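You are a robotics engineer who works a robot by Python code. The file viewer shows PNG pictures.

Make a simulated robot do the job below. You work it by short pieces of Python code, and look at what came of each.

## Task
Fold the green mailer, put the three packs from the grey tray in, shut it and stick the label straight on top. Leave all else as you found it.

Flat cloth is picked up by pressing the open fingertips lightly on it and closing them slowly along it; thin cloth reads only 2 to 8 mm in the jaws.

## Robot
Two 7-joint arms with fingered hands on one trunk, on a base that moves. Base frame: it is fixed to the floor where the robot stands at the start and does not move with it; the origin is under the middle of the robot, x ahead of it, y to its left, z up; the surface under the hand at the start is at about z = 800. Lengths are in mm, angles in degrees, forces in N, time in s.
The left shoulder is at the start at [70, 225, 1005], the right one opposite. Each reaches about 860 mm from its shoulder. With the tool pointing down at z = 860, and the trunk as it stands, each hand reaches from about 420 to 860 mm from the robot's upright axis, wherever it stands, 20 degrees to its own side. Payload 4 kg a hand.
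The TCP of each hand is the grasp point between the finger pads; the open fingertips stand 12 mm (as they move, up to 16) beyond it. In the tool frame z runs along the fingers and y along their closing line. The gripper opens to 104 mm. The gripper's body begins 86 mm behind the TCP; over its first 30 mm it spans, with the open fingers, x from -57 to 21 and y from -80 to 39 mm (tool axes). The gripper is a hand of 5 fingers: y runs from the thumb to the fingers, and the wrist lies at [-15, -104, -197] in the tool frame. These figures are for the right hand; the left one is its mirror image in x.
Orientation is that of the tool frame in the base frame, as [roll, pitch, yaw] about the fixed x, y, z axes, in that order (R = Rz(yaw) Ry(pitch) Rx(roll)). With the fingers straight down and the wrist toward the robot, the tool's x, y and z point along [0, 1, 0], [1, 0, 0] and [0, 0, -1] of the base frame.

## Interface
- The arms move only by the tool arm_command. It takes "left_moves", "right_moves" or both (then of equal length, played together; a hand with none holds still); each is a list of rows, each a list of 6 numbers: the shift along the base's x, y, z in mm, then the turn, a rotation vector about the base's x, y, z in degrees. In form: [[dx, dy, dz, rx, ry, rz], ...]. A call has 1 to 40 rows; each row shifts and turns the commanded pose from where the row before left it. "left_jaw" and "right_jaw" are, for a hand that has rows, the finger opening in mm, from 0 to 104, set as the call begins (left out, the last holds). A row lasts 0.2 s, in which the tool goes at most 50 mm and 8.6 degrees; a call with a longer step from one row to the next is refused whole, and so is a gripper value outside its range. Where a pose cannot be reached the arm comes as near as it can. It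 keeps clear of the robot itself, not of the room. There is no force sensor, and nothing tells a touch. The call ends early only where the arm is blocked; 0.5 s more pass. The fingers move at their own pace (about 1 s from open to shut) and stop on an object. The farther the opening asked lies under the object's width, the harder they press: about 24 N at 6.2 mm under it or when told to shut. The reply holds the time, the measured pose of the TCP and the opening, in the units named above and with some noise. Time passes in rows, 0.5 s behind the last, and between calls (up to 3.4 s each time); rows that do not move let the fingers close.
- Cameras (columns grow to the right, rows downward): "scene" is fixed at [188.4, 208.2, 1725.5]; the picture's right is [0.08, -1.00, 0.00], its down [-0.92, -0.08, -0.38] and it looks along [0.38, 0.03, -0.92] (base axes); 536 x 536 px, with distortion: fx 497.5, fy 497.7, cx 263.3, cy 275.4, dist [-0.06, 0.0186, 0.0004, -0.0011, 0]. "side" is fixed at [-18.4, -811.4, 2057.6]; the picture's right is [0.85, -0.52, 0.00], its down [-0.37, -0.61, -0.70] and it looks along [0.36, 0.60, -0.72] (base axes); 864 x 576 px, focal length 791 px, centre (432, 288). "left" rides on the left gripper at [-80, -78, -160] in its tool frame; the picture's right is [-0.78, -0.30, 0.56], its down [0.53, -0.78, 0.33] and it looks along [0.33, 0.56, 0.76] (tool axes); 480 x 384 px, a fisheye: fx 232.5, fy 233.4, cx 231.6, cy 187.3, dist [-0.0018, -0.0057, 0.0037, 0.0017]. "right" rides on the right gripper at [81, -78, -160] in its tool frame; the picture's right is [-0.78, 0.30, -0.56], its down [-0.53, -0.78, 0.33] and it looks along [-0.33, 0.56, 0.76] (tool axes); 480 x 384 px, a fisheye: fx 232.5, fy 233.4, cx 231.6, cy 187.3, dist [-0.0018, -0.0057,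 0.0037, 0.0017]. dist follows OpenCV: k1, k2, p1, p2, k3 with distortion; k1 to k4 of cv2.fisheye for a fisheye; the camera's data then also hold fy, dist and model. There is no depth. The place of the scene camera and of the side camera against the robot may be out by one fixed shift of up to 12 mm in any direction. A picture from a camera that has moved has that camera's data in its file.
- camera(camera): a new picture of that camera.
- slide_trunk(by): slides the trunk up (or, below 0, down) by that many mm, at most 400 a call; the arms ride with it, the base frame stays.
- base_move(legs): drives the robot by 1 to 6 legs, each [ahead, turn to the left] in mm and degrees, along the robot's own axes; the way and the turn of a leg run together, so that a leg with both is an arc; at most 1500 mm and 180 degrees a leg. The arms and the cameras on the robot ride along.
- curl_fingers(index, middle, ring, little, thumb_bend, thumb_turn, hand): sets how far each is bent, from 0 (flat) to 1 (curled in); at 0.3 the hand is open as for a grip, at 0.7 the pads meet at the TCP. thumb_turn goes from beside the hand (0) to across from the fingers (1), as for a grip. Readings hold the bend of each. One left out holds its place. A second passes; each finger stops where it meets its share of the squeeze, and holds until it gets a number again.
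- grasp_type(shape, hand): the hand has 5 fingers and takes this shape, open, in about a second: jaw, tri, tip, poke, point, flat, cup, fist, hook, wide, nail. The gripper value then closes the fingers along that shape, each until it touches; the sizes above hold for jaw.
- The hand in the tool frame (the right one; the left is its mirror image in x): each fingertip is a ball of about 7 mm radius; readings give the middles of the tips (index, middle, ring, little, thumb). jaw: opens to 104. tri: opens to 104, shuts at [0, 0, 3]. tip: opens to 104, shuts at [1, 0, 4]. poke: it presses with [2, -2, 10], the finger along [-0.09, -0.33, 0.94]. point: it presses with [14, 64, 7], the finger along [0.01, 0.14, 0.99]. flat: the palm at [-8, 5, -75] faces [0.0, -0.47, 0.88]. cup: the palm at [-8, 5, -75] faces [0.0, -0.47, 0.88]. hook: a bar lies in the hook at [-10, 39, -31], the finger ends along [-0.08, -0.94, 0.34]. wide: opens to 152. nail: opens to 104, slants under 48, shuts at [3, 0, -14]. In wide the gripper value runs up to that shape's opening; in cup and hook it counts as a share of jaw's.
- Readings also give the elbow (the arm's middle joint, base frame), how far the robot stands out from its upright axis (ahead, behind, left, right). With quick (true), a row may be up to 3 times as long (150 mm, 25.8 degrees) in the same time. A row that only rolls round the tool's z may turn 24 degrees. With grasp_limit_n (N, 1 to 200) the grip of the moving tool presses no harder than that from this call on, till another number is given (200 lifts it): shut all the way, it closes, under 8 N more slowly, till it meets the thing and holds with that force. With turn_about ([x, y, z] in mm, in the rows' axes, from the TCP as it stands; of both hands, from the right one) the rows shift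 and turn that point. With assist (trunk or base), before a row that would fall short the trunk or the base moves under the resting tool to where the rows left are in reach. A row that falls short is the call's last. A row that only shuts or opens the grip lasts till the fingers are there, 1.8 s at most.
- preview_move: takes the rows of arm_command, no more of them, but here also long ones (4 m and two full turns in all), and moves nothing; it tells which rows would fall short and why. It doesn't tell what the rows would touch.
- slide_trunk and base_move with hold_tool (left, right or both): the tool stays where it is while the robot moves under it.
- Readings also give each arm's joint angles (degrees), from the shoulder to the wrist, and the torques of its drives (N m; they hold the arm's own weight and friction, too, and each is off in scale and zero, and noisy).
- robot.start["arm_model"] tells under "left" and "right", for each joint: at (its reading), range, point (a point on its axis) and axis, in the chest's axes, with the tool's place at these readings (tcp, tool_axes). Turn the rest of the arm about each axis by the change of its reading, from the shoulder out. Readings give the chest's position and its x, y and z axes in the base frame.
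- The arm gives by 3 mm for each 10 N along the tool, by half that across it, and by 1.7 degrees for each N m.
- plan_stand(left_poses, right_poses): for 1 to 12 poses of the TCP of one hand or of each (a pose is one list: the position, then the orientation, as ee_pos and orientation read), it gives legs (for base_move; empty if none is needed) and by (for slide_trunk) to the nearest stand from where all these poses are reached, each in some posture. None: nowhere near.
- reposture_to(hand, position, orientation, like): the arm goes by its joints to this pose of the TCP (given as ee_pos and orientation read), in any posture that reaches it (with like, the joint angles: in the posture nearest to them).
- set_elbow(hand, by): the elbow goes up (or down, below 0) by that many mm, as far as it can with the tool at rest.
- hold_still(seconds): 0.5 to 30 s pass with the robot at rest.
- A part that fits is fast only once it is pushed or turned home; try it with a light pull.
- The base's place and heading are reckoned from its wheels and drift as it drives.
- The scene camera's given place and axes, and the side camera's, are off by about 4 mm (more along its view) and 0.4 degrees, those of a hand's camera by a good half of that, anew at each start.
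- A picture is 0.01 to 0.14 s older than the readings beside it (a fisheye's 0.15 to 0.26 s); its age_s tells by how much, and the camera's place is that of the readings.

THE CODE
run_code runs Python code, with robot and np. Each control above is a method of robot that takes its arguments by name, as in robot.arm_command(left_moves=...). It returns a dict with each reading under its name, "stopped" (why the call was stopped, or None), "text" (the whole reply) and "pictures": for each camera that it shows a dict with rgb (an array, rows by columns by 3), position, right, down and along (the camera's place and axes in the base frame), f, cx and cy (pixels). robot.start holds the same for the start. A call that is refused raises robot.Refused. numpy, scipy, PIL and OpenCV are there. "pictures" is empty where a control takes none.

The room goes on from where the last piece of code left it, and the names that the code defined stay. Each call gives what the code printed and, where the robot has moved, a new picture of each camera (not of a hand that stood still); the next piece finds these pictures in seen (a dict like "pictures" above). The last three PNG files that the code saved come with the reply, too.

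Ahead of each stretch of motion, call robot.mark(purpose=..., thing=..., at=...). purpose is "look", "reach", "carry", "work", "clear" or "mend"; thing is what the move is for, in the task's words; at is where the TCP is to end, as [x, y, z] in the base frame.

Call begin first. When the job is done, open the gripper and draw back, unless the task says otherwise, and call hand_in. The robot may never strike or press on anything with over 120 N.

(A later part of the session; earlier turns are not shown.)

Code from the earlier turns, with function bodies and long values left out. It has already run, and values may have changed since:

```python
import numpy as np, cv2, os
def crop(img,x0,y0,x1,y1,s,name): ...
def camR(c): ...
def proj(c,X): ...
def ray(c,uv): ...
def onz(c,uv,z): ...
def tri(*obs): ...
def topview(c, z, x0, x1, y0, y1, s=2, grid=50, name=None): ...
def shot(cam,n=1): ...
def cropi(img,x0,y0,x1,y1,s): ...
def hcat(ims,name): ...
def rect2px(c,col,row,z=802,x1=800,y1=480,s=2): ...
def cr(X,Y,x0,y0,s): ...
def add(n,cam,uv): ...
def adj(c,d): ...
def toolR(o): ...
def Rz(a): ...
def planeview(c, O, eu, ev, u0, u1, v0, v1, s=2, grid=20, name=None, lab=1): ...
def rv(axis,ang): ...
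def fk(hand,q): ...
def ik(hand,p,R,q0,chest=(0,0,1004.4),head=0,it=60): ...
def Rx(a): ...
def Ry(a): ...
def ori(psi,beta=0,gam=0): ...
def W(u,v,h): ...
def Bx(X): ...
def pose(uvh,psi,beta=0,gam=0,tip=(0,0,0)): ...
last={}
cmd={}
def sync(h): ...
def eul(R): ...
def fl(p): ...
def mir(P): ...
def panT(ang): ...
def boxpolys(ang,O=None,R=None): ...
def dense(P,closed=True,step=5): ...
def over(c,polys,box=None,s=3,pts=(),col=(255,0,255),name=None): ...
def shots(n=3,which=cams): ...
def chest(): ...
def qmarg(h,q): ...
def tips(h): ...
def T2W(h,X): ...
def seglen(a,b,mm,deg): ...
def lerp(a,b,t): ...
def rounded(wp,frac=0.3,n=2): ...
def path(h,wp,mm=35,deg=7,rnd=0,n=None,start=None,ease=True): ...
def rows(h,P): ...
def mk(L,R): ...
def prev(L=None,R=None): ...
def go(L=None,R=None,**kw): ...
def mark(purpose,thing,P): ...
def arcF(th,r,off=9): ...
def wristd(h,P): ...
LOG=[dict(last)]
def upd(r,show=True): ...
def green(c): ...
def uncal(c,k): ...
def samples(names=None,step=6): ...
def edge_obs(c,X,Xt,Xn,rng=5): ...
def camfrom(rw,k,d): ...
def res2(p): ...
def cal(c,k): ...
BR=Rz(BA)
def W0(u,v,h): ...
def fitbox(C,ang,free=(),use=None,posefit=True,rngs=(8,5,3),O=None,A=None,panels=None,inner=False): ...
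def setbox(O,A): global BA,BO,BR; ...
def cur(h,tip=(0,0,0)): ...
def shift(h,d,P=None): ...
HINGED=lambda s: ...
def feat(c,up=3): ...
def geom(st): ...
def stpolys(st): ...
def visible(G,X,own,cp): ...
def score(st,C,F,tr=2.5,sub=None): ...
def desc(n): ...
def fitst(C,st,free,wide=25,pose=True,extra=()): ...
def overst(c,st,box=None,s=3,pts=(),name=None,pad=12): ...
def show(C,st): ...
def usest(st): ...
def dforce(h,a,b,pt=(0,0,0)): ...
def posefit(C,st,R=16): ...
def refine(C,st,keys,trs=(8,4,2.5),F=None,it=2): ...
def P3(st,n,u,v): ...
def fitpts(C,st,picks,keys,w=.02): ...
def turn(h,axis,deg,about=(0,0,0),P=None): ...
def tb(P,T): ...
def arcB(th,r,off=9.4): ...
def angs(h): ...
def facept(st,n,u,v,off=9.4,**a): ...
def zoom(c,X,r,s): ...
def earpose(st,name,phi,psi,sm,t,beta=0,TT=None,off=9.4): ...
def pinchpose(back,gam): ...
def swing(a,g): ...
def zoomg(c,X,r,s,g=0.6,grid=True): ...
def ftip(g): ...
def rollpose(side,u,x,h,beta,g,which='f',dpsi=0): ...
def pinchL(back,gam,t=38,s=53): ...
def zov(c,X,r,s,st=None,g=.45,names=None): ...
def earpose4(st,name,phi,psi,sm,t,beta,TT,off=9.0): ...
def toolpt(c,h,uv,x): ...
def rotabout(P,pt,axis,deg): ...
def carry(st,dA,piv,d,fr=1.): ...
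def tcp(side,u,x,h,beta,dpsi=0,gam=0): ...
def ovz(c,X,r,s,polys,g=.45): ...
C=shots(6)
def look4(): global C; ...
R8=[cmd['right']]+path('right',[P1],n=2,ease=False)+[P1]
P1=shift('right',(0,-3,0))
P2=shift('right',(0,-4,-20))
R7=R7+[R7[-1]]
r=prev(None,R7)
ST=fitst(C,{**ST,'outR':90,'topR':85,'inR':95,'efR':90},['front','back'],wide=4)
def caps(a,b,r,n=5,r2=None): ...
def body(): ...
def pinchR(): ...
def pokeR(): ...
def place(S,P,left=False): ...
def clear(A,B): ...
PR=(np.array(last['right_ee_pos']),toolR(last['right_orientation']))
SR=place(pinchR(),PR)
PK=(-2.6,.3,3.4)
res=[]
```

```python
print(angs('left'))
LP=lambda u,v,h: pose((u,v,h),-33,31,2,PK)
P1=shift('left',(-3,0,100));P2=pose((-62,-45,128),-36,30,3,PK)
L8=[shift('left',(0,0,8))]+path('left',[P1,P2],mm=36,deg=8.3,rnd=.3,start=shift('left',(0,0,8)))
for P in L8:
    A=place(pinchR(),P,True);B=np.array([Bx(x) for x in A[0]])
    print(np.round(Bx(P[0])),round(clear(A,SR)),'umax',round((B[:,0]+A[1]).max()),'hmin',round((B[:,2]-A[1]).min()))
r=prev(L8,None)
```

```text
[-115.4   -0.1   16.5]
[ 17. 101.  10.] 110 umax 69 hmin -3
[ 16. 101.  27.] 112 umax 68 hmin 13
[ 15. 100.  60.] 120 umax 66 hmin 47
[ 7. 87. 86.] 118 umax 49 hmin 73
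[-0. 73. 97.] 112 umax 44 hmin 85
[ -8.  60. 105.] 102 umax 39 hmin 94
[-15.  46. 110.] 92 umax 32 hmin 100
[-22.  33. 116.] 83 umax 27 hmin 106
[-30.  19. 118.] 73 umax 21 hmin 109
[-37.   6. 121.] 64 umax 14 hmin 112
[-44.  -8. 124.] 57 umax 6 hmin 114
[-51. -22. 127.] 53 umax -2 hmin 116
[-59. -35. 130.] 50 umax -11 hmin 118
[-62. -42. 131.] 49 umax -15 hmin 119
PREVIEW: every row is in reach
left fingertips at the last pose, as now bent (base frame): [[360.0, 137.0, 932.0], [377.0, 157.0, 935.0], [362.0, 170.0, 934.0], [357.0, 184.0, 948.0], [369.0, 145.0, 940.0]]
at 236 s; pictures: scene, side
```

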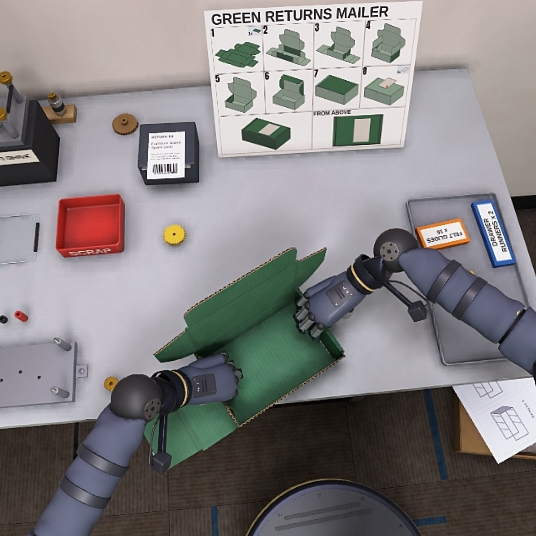

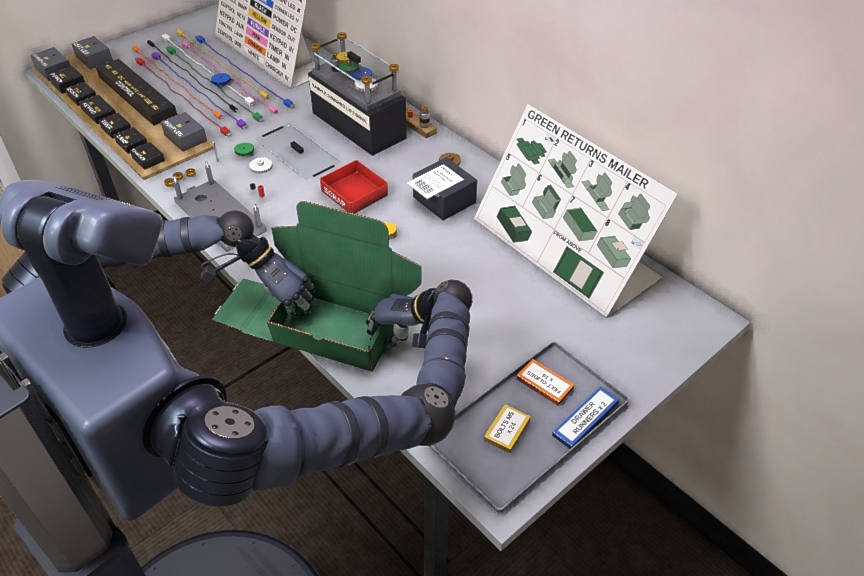

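```python
S0=shift('left',(0,0,12))
L8=[shift('left',(0,0,8)),S0]+path('left',[shift('left',(-3,0,108)),P2],mm=36,deg=8.3,rnd=.3,start=S0)
mark('reach','top of the right side wall of the green mailer',L8)
go(L=L8,left_jaw=32)
r=robot.grasp_type(shape='poke',hand='left');upd(r)
print(last['left_fingertips'],last['left_bend'],last['right_finger_gap'])
print(np.round([Bx(t) for t in tips('right')],1))
C=shots(4);st=fitst(C,{**ST,'ebL':90},['front','back','lid'],wide=9);show(C,st)
```

```text
t 240.3 stopped None
  left box [-63.1 -41.3 130.8] err(box) [-0.9  0.6 -0.1] [ 0.  -0.3 -0.3] gap 33.7 q [  8.  11. -42. 134. -22. -75.  30.]
  right box [  -3.7 -111.4   16.7] err(box) [ 1.   1.7 14.7] [ 0.1 -0.8  0.5] gap 14.7 q [ 65.  18. -79.  56. 118. -71. -87.]
t 241.9 stopped None
  left box [-64.  -41.6 130. ] err(box) [-1.8  0.3 -0.9] [-0.  -0.2 -0.1] gap 0.1 q [  8.  11. -42. 134. -23. -75.  30.]
  right box [  -3.7 -111.4   16.7] err(box) [ 1.   1.8 14.7] [ 0.1 -0.8  0.5] gap 14.7 q [ 65.  18. -79.  56. 118. -71. -87.]
[[-1.8, 7.6, 4.9], [9.2, -3.4, -42.1], [25.7, -6.8, -50.7], [37.9, -8.0, -56.0], [-10.8, 1.4, -37.9]] [0.65, 0.9, 0.92, 0.92, 1.0, 0.93] 14.7
[[ -10.3 -100.1   15.7]
 [   8.2  -99.6   15.9]
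 [  23.6  -98.2   20.3]
 [  38.4  -98.7   31.8]
 [  -5.2 -118.2   15.7]]
{'x': 388.2, 'y': 215.0, 'z': 802.4, 'A': 37.4, 'front': 86.3, 'efL': 88.0, 'efR': 90.0, 'pitch': 0.0, 'roll': 0.0, 'back': 90.0, 'lid': 0.0, 'tuck': 2.0, 'outL': 0.0, 'outR': 90.0, 'dustL': 0.0, 'dustR': -2.5, 'ebR': 90.0, 'ebL': 90.0, 'topR': 85.0, 'inR': 95.0} start-frame [-41.7  63.1  -0. ]
at 242 s; pictures: scene, left, side, a.png, b.png
```

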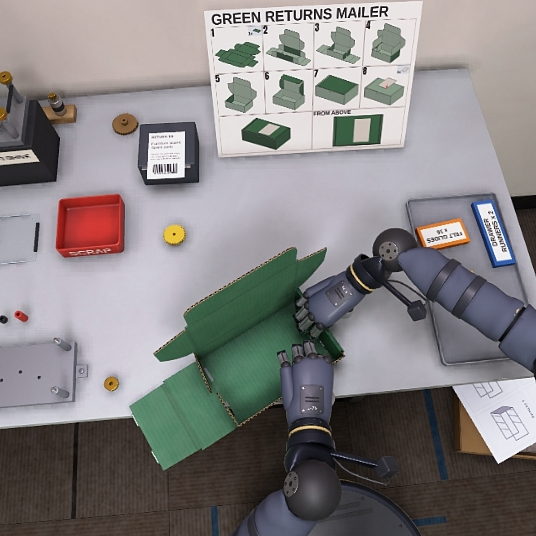

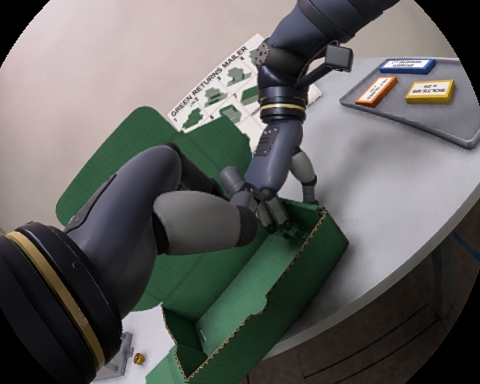

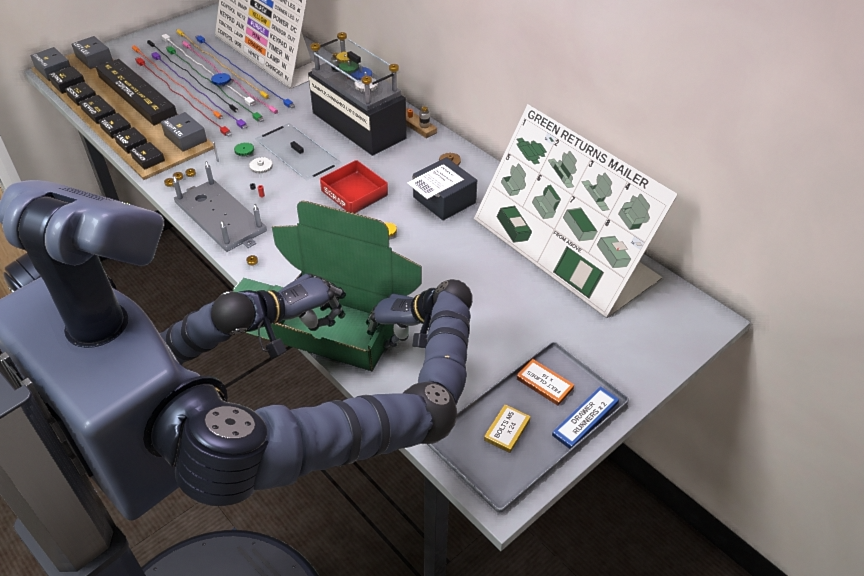

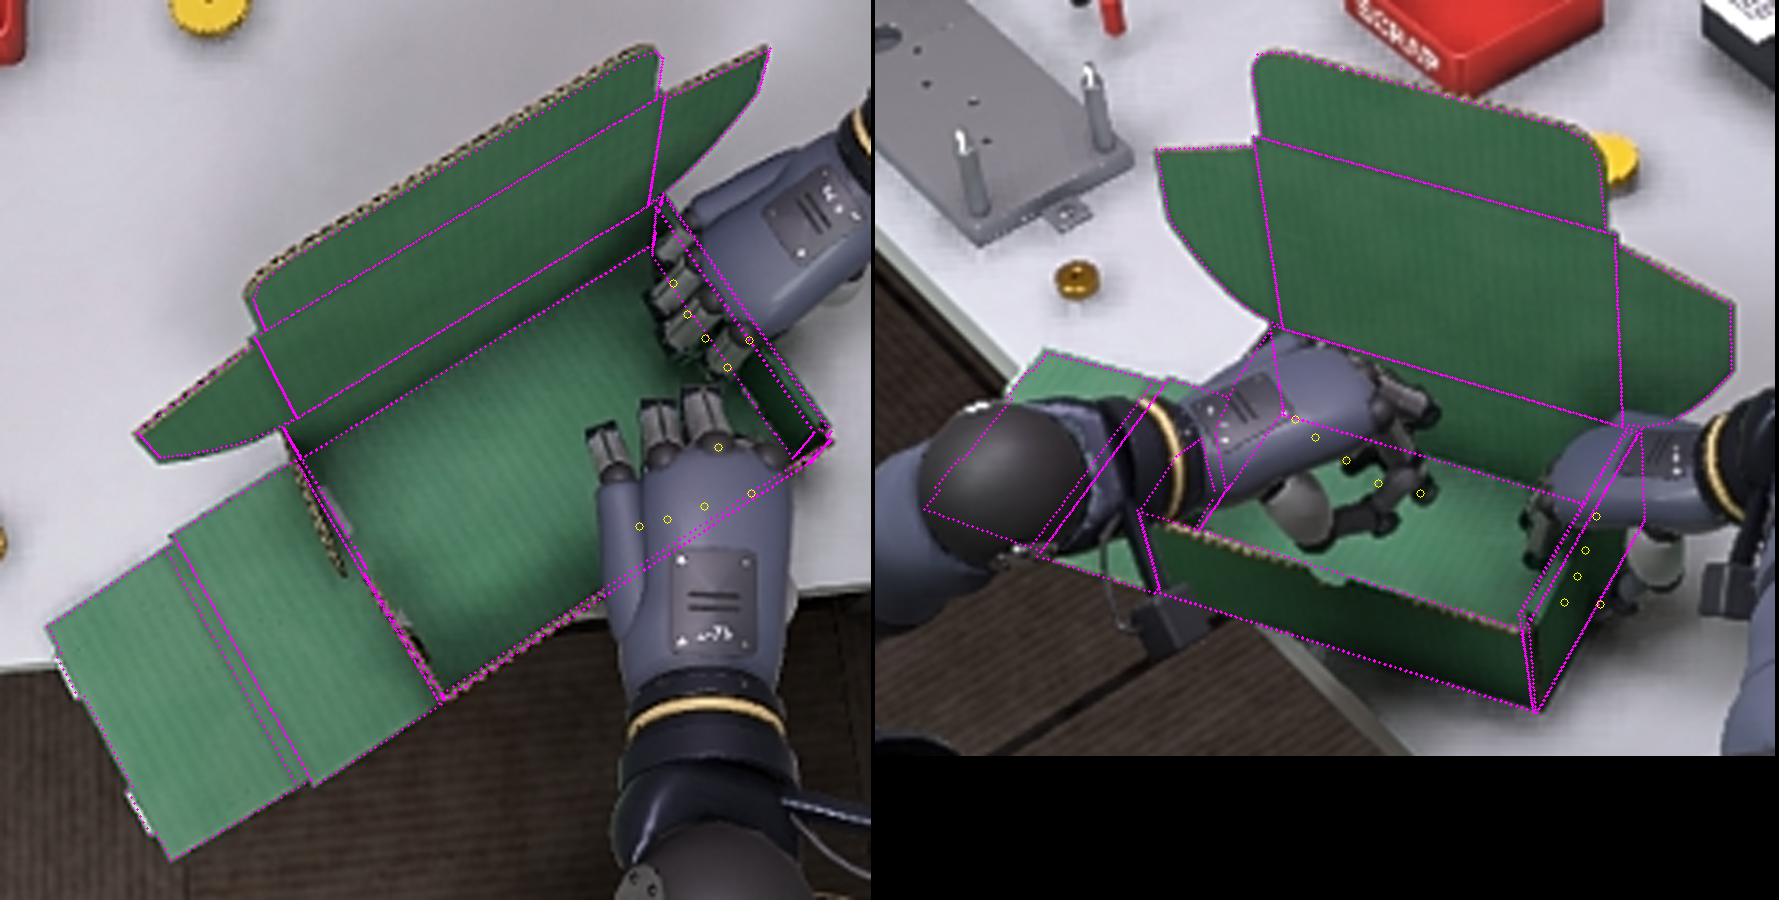

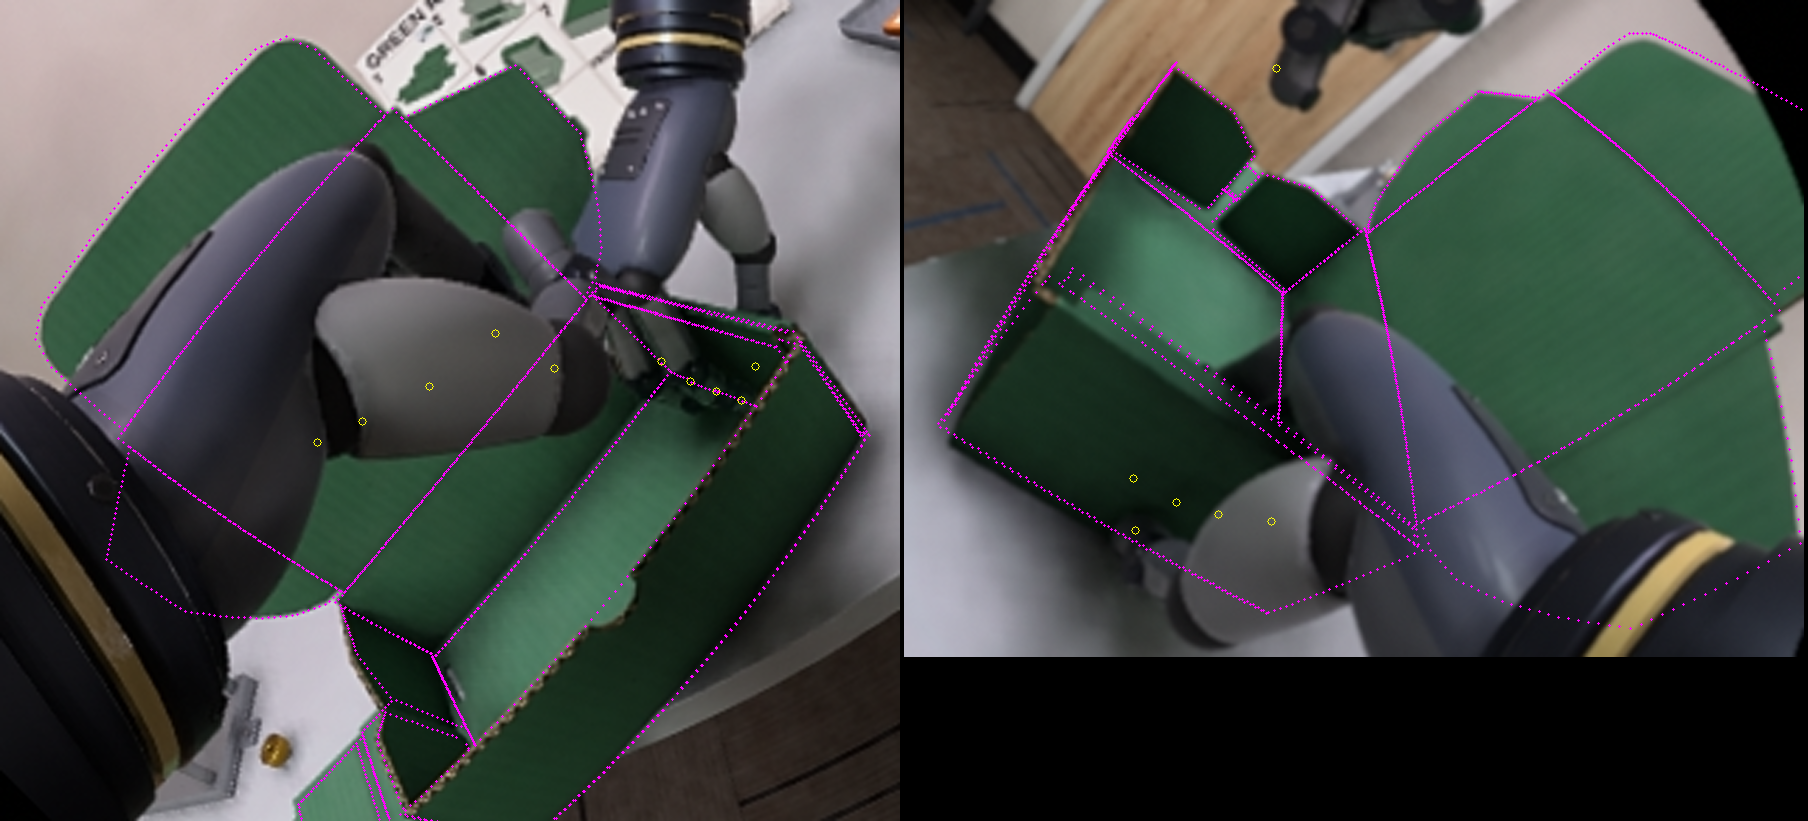

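```python
ST=st;usest(ST)
L9=path('left',[LP(-52,-100,105),LP(-50,-106.5,90)],mm=26,deg=6,rnd=.3)
r=prev(L9,None)
if 'short' not in r['text']:
    mark('reach','top of the right side wall of the green mailer',L9)
    go(L=L9)
    print(last['left_fingertips'],last['left_bend'])
    print(np.round([Bx(t) for t in tips('left')],1))
    C=shots(4)
    pl=[([W(-68,-111.5,72.7),W(68,-111.5,72.7),W(68,-104.5,72.7),W(-68,-104.5,72.7)],(0,255,255))]
    t=tips('left')[0];pl.append(([t,t-np.array([0,0,17])],(255,0,255)))
    hcat([ovz(C['left'],W(-50,-106,76),36,12,pl),ovz(C['right'],W(-50,-106,76),44,10,pl,.6)],'a.png')
    hcat([ovz(C['scene'],W(-50,-106,76),36,12,pl),ovz(C['side'],W(-50,-106,76),36,12,pl)],'b.png')
```

```text
PREVIEW: every row is in reach
left fingertips at the last pose, as now bent (base frame): [[418.0, 101.0, 894.0], [383.0, 108.0, 929.0], [375.0, 124.0, 936.0], [370.0, 136.0, 940.0], [391.0, 89.0, 928.0]]
t 243.1 stopped None
  left box [ -52.2 -101.7   91.1] err(box) [-1.8  1.6 -1.8] [ 0.2 -0.2 -0.2] gap 0.1 q [ 15.   9. -51. 119. -29. -71.  43.]
  right box [  -2.5 -111.7   16.6] err(box) [ 1.   1.8 14.6] [ 0.1 -0.8  0.5] gap 14.7 q [ 65.  18. -79.  56. 118. -71. -87.]
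[[-1.9, 0.0, 3.7], [9.5, -4.3, -47.7], [25.0, -6.7, -54.9], [37.3, -8.2, -60.6], [-6.5, -3.5, -41.6]] [0.71, 0.93, 0.95, 0.96, 1.0, 1.0]
[[ -51.5 -104.2   87.9]
 [ -71.8  -79.7  130. ]
 [ -68.6  -63.7  135.5]
 [ -65.7  -51.2  140. ]
 [ -77.   -95.2  124.6]]
origin 214 200 scale 12
origin 179 101 scale 10
origin 298 307 scale 12
origin 334 302 scale 12
at 243 s; pictures: scene, left, side, a.png, b.png
```

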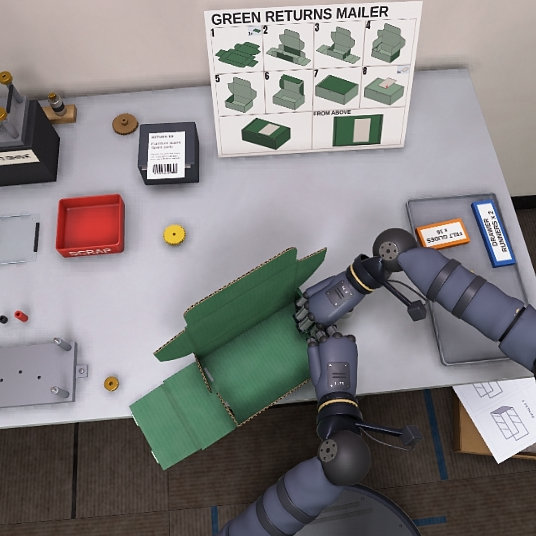

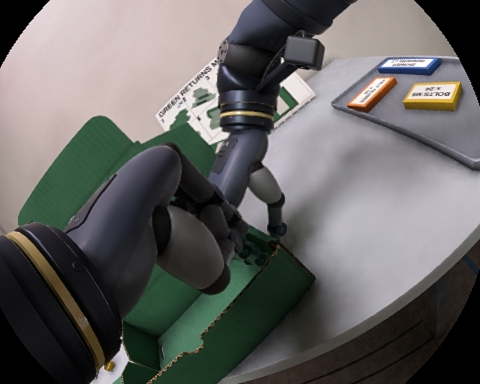

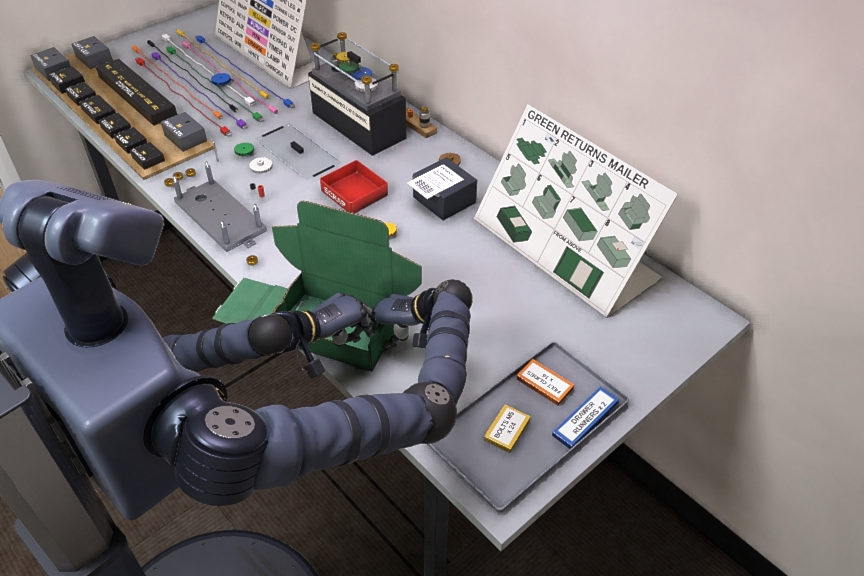

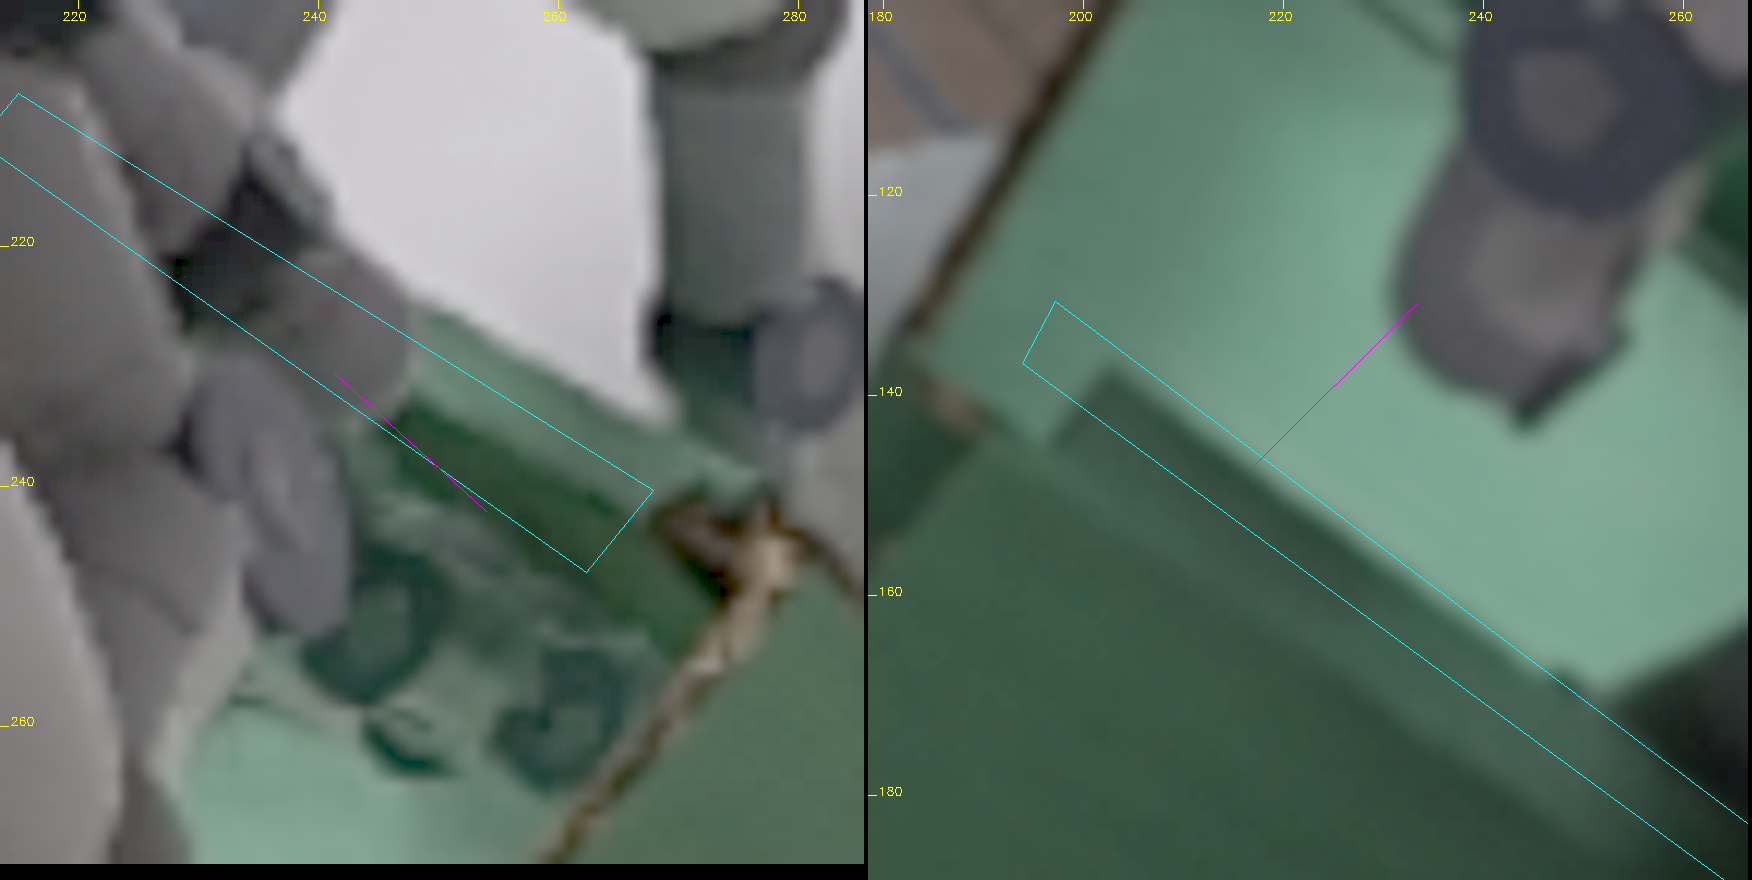

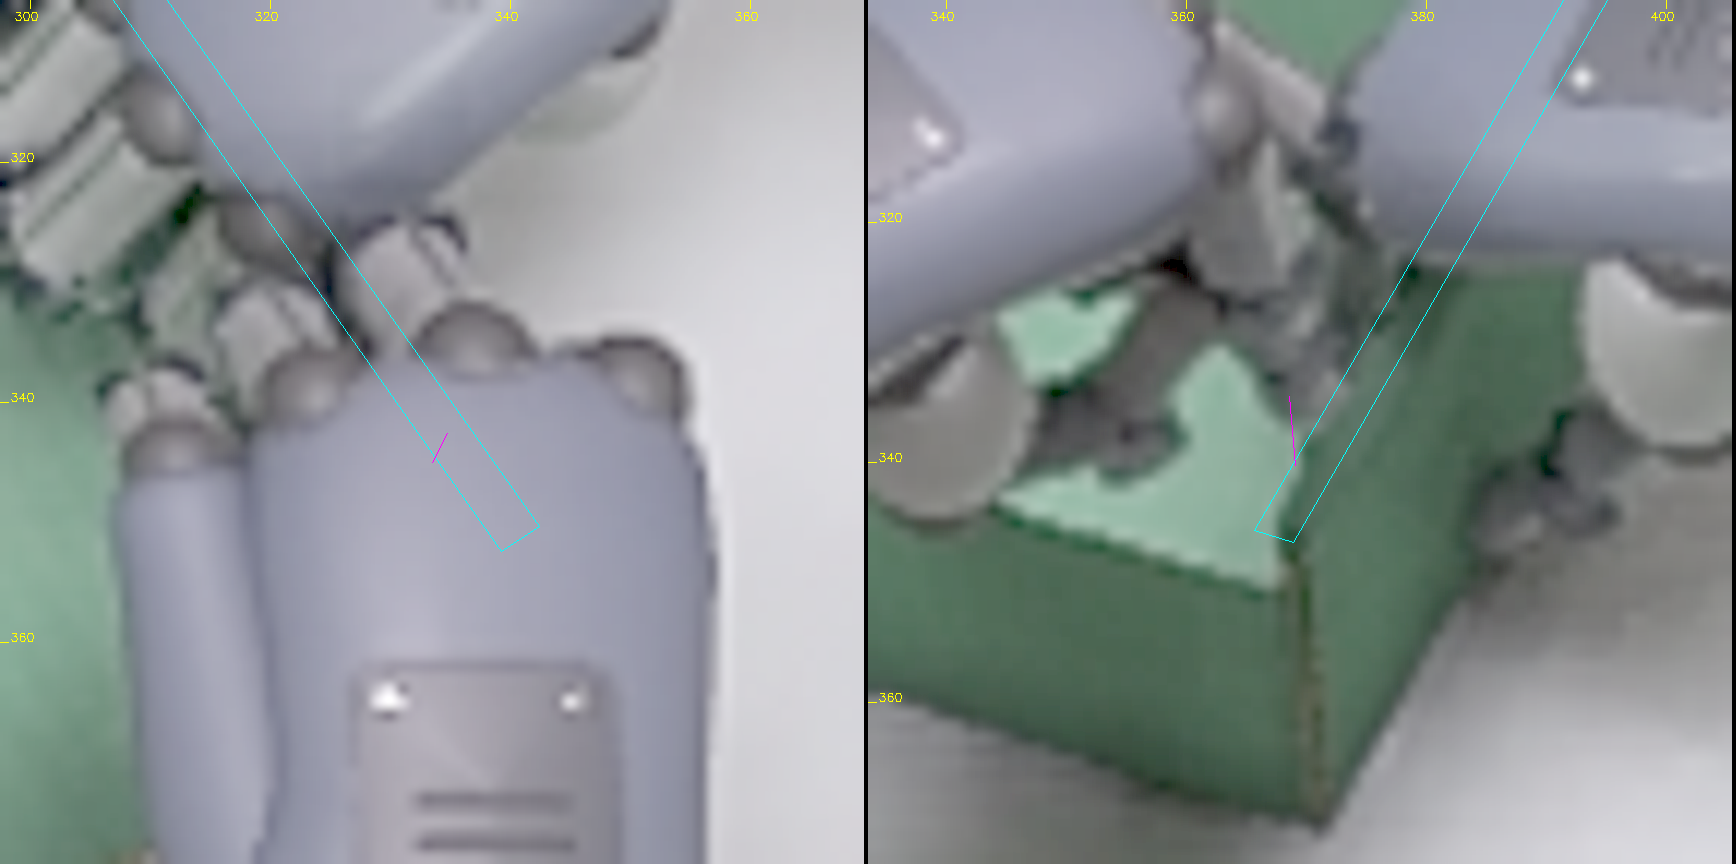

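```python
def T2(a,b,ca='left',cb='right'):
    r=tri((C[ca],a),(C[cb],b));return r
for nm,a,b in [('inner',(268.1,241.6),(203,137.3)),('outer',(276.4,238.7),(197,145)),('ball',(241.4,227.4),(241.2,129.8))]:
    r=T2(a,b);print(nm,r, np.round(Bx(r[0] if isinstance(r,tuple) else r),1))
```

```text
inner (array([403.6 ,  88.28, 874.88]), [array([-3.2, -0.8]), array([-4.2,  1.5])]) [ -64.8 -110.    72.5]
outer (array([406.37,  82.99, 871.58]), [array([-3.9, -0.9]), array([-5.2,  1.8])]) [ -65.8 -115.8   69.2]
ball (array([412.93, 100.79, 893.14]), [array([-2. , -0.8]), array([-2.8,  1.1])]) [ -49.8 -105.7   90.7]
at 243 s; pictures: none, as the robot has not moved
```

```python
PL=(np.array(last['left_ee_pos']),toolR(last['left_orientation']))
def intool(X,P): return np.round((np.array(X)-P[0])@P[1])
for nm,a,b in [('L mid PIP',(332.5,327.5),(371.5,314)),('L idx MCP',(350,338.5),(363,310.5))]:
    r=tri((C['scene'],a),(C['side'],b));print(nm,r[1],np.round(Bx(r[0])),intool(r[0],PL))
hcat([zoomg(C['right'],W(-35,-100,110),90,5),zoomg(C['left'],W(-35,-100,110),70,6)],'a.png')
```

```text
L mid PIP [array([-0. ,  0.1]), array([ 0. , -0.1])] [ -34. -105.  130.] [  8.  34. -24.]
L idx MCP [array([ 0.1, -0.5]), array([-0.4,  0.2])] [ -71. -106.  176.] [-10.  33. -80.]
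origin 190 31 scale 5
origin 143 143 scale 6
at 243 s; pictures: a.png
```

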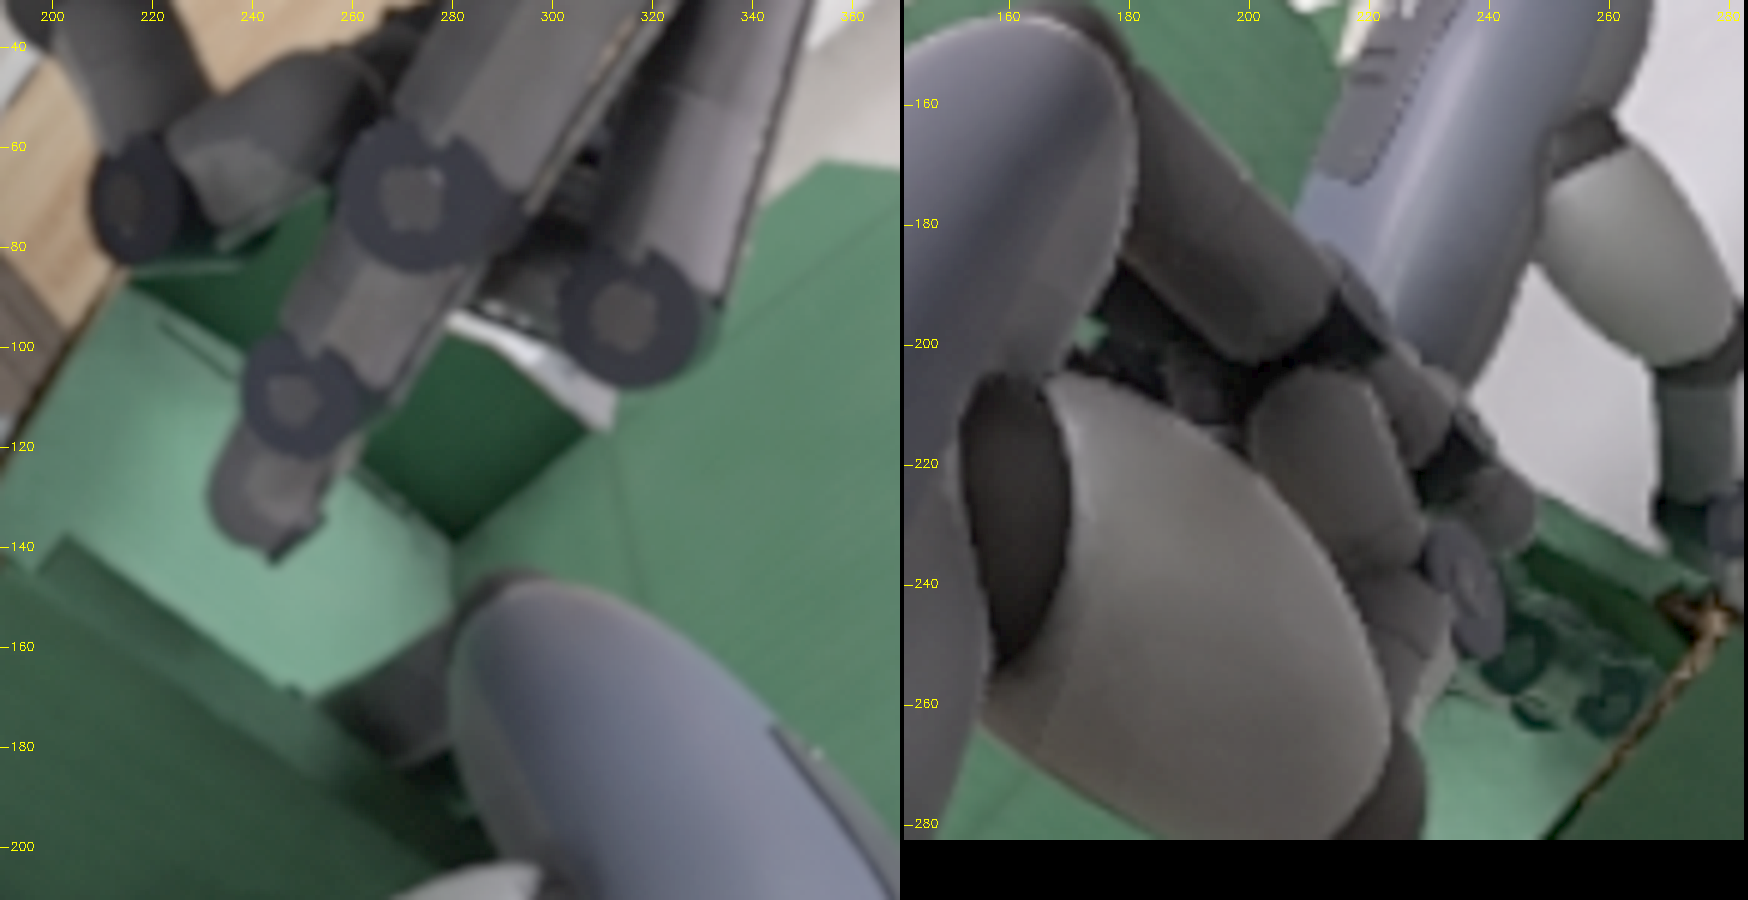

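```python
LP2=lambda u,v,h: pose((u,v,h),-33,34,3,PK)
L10=[LP2(-52,-110,87),LP2(-53,-111.8,82),LP2(-53,-111.8,76),LP2(-53,-111.8,70),LP2(-53,-111.8,64),LP2(-53,-111.8,60)]
r=prev(L10,None)
if 'short' not in r['text']:
    mark('work','top of the right side wall of the green mailer',L10)
    go(L=L10)
    print(last['left_fingertips'][0],last['left_bend'],dforce('left',LOG[-2],LOG[-1],PK),dforce('right',LOG[-2],LOG[-1]))
    print(np.round([Bx(t) for t in tips('left')][0],1),np.round([Bx(t) for t in tips('right')],1),last['right_finger_gap'])
    C0=C;C=shots(4)
    hcat([ovz(C['left'],W(-50,-106,76),36,12,pl),ovz(C['right'],W(-50,-106,76),44,10,pl,.6)],'a.png')
    hcat([ovz(C['scene'],W(-50,-106,76),36,12,pl),ovz(C['side'],W(-50,-106,76),36,12,pl)],'b.png')
```

```text
PREVIEW: every row is in reach
left fingertips at the last pose, as now bent (base frame): [[412.0, 95.0, 862.0], [379.0, 101.0, 902.0], [371.0, 115.0, 907.0], [365.0, 127.0, 912.0], [385.0, 86.0, 897.0]]
t 244.8 stopped None
  left box [ -55.7 -108.8   64.7] err(box) [-2.2 -0.3  1.9] [-0.3 -0.3 -0.4] gap 0.1 q [ 12.   9. -53. 115. -37. -64.  49.]
  right box [  -2.7 -110.2   14.8] err(box) [ 0.8  3.3 12.8] [ 0.2 -0.7  0.4] gap 14.7 q [ 65.  17. -79.  56. 118. -71. -87.]
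[-1.5, 3.7, 4.1] [0.7, 0.93, 0.95, 0.96, 1.0, 1.0] (array([ 1.1,  5.7, -3.3]), array([-1.41,  1.6 ,  1.59, -1.95, -0.1 , -1.85, -0.15])) (array([-1.6, -3.4,  2. ]), array([ 0.87,  1.8 ,  0.33, -0.71, -0.27, -0.47, -0.15]))
[ -51.9 -112.9   63.3] [[  -9.3  -96.9   13.7]
 [   8.9  -98.3   14. ]
 [  24.4  -97.5   18.2]
 [  39.5  -97.4   29.5]
 [  -4.5 -114.7   14.1]] 14.7
origin 186 184 scale 12
origin 180 101 scale 10
origin 298 307 scale 12
origin 334 302 scale 12
at 245 s; pictures: scene, left, side, a.png, b.png
```

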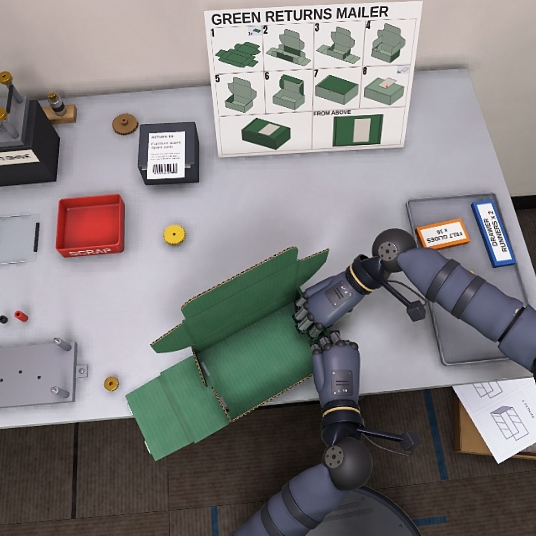

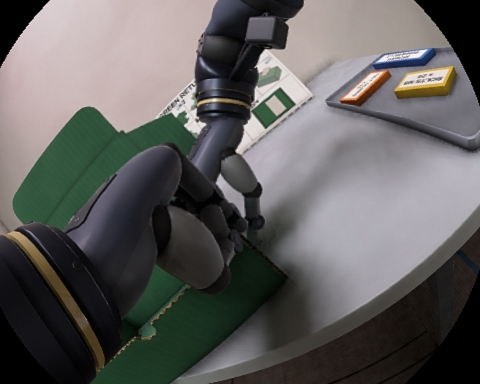

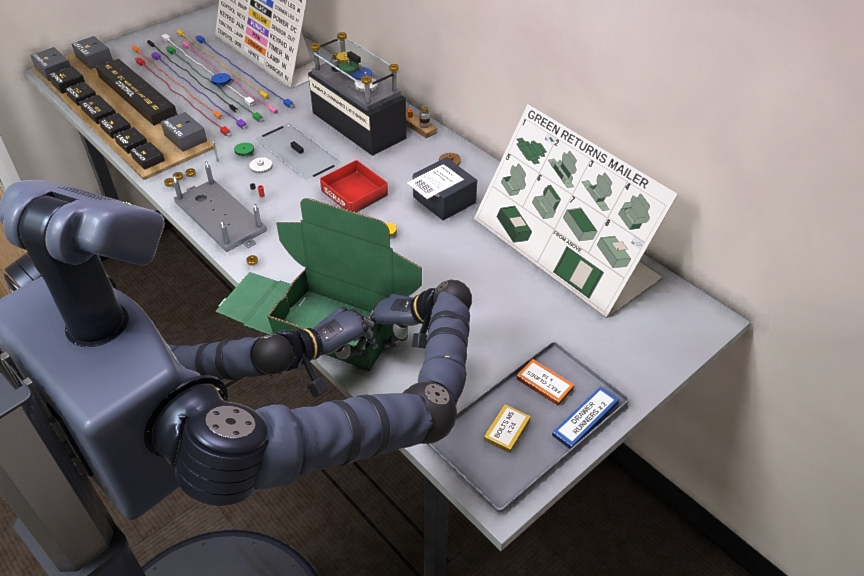

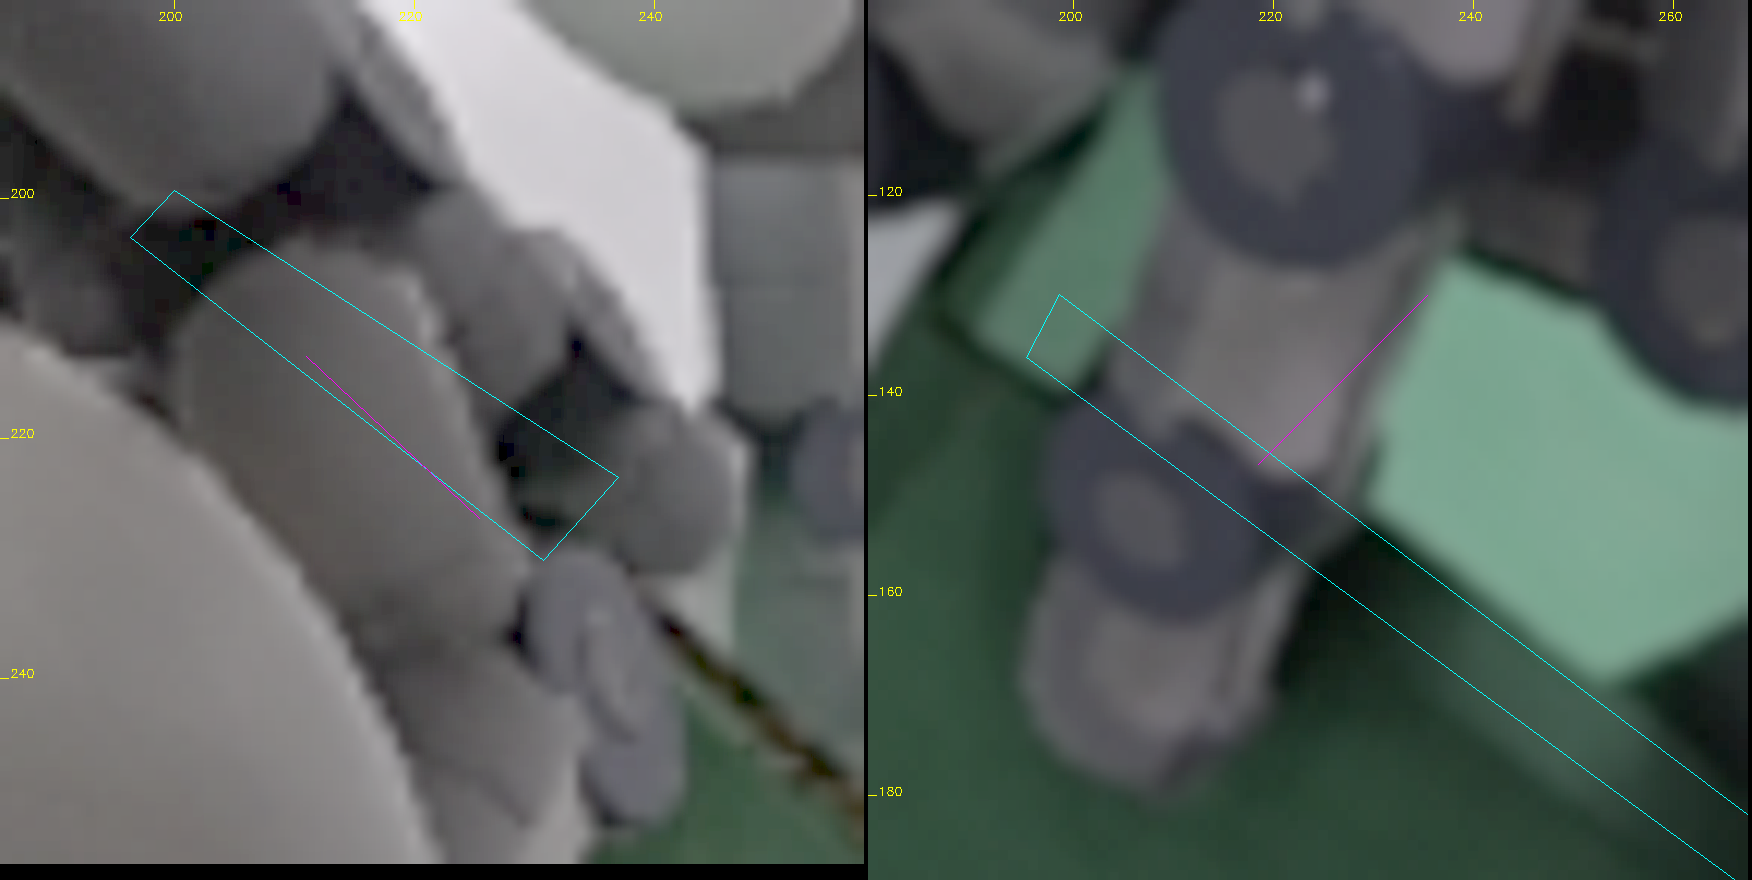

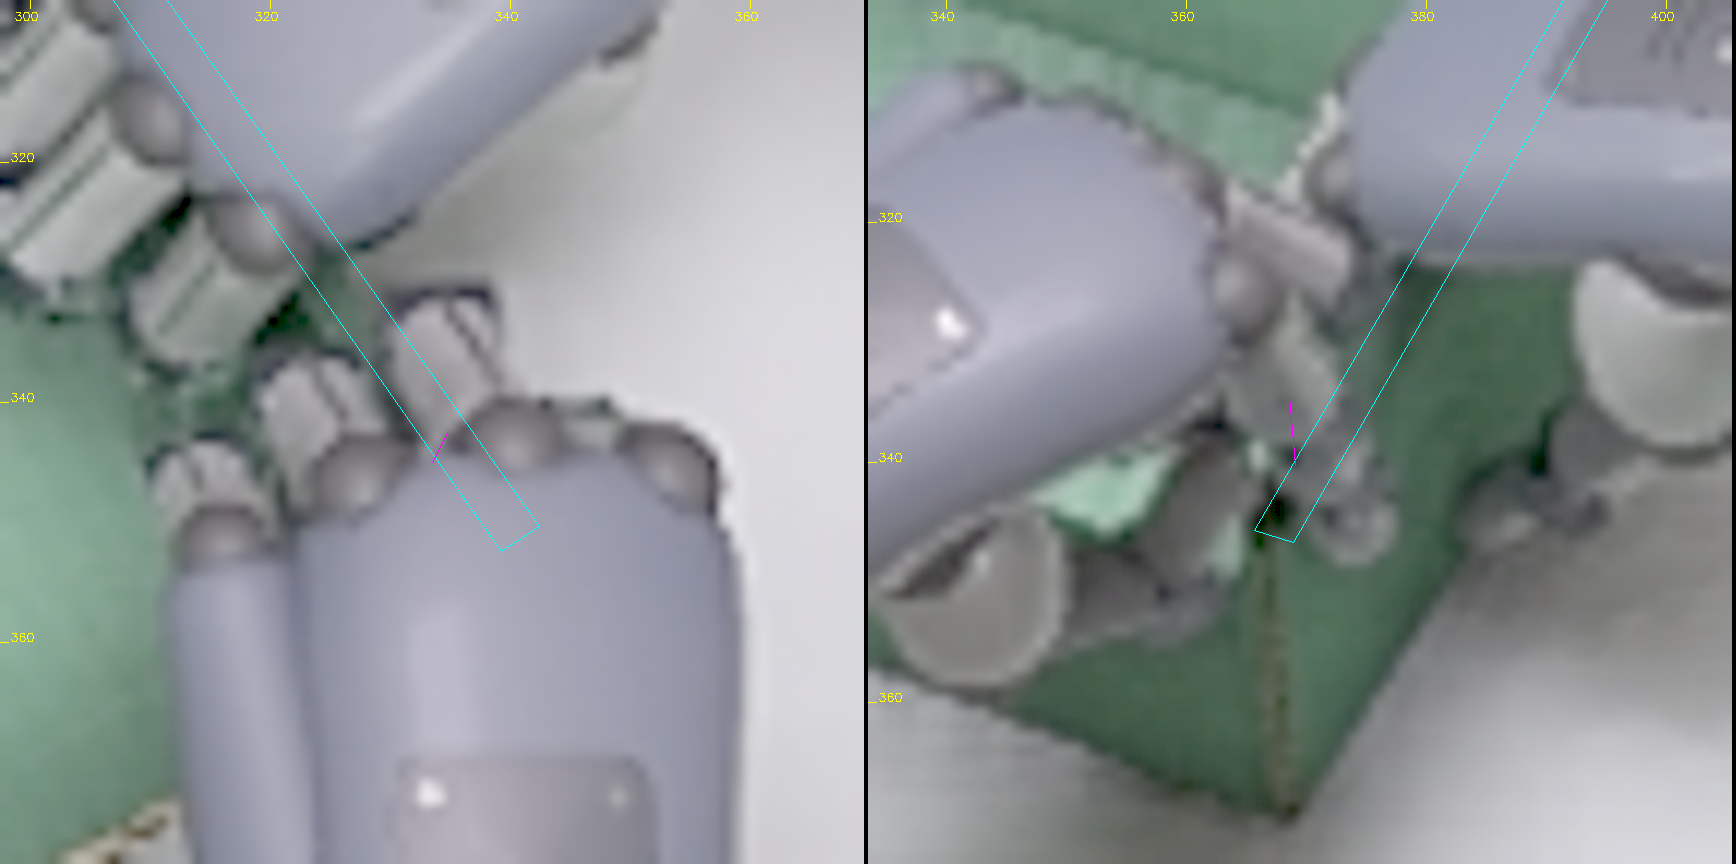

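```python
LP3=lambda u,v,h: pose((u,v,h),-33,25,-1,PK)
L11=[LP2(-53,-114,72),lerp(LP2(-53,-114,84),LP3(-53,-114,84),.4),lerp(LP2(-53,-109,89),LP3(-53,-109,89),.8),LP3(-53,-104,87)]
r=prev(L11,None)
if 'short' not in r['text']:
    mark('mend','top of the right side wall of the green mailer',L11)
    go(L=L11)
    print(last['left_fingertips'][0])
    print(np.round([Bx(t) for t in tips('left')][0],1),np.round([Bx(t) for t in tips('right')],1),last['right_finger_gap'])
    C=shots(5)
    st=fitst(C,{**ST,'A':34,'x':392,'y':216},['front','back'],wide=4)
    t=tips('left')[0];pl=[([t,t-np.array([0,0,12])],(255,0,255))]
    hcat([ovz(C['left'],t,36,12,pl),ovz(C['right'],t,44,10,pl,.6)],'a.png')
    hcat([ovz(C['scene'],W(-20,-106,50),36,12,pl),ovz(C['side'],t,36,12,pl)],'b.png')
```

```text
PREVIEW: every row is in reach
left fingertips at the last pose, as now bent (base frame): [[410.0, 101.0, 890.0], [381.0, 111.0, 933.0], [374.0, 126.0, 938.0], [370.0, 138.0, 943.0], [386.0, 96.0, 928.0]]
t 246.1 stopped None
  left box [-52.4 -99.9  91.3] err(box) [0.6 1.  1.4] [-0.2 -0.6 -0. ] gap 0.1 q [ 19.  11. -51. 120. -19. -76.  43.]
  right box [  -2.6 -110.    14.6] err(box) [ 0.9  3.5 12.6] [ 0.3 -0.7  0.4] gap 14.7 q [ 65.  18. -79.  56. 118. -71. -87.]
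[-2.0, 0.5, 3.0]
[ -52.1 -102.5   88.8] [[  -9.2  -96.7   13.5]
 [   9.1  -98.1   13.8]
 [  24.6  -97.3   18. ]
 [  39.8  -98.6   29.9]
 [  -4.4 -114.6   13.9]] 14.7
{'x': 392.8, 'y': 221.8, 'z': 802.4, 'A': 34.3, 'front': 86.8, 'efL': 88.0, 'efR': 90.0, 'pitch': 0.0, 'roll': 0.0, 'back': 90.5, 'lid': 0.0, 'tuck': 2.0, 'outL': 0.0, 'outR': 90.0, 'dustL': 0.0, 'dustR': -2.5, 'ebR': 90.0, 'ebL': 90.0, 'topR': 85.0, 'inR': 95.0} start-frame [-35.5  68.5  -0. ]
origin 202 191 scale 12
origin 191 82 scale 10
origin 286 297 scale 12
origin 331 298 scale 12
at 246 s; pictures: scene, left, side, a.png, b.png
```

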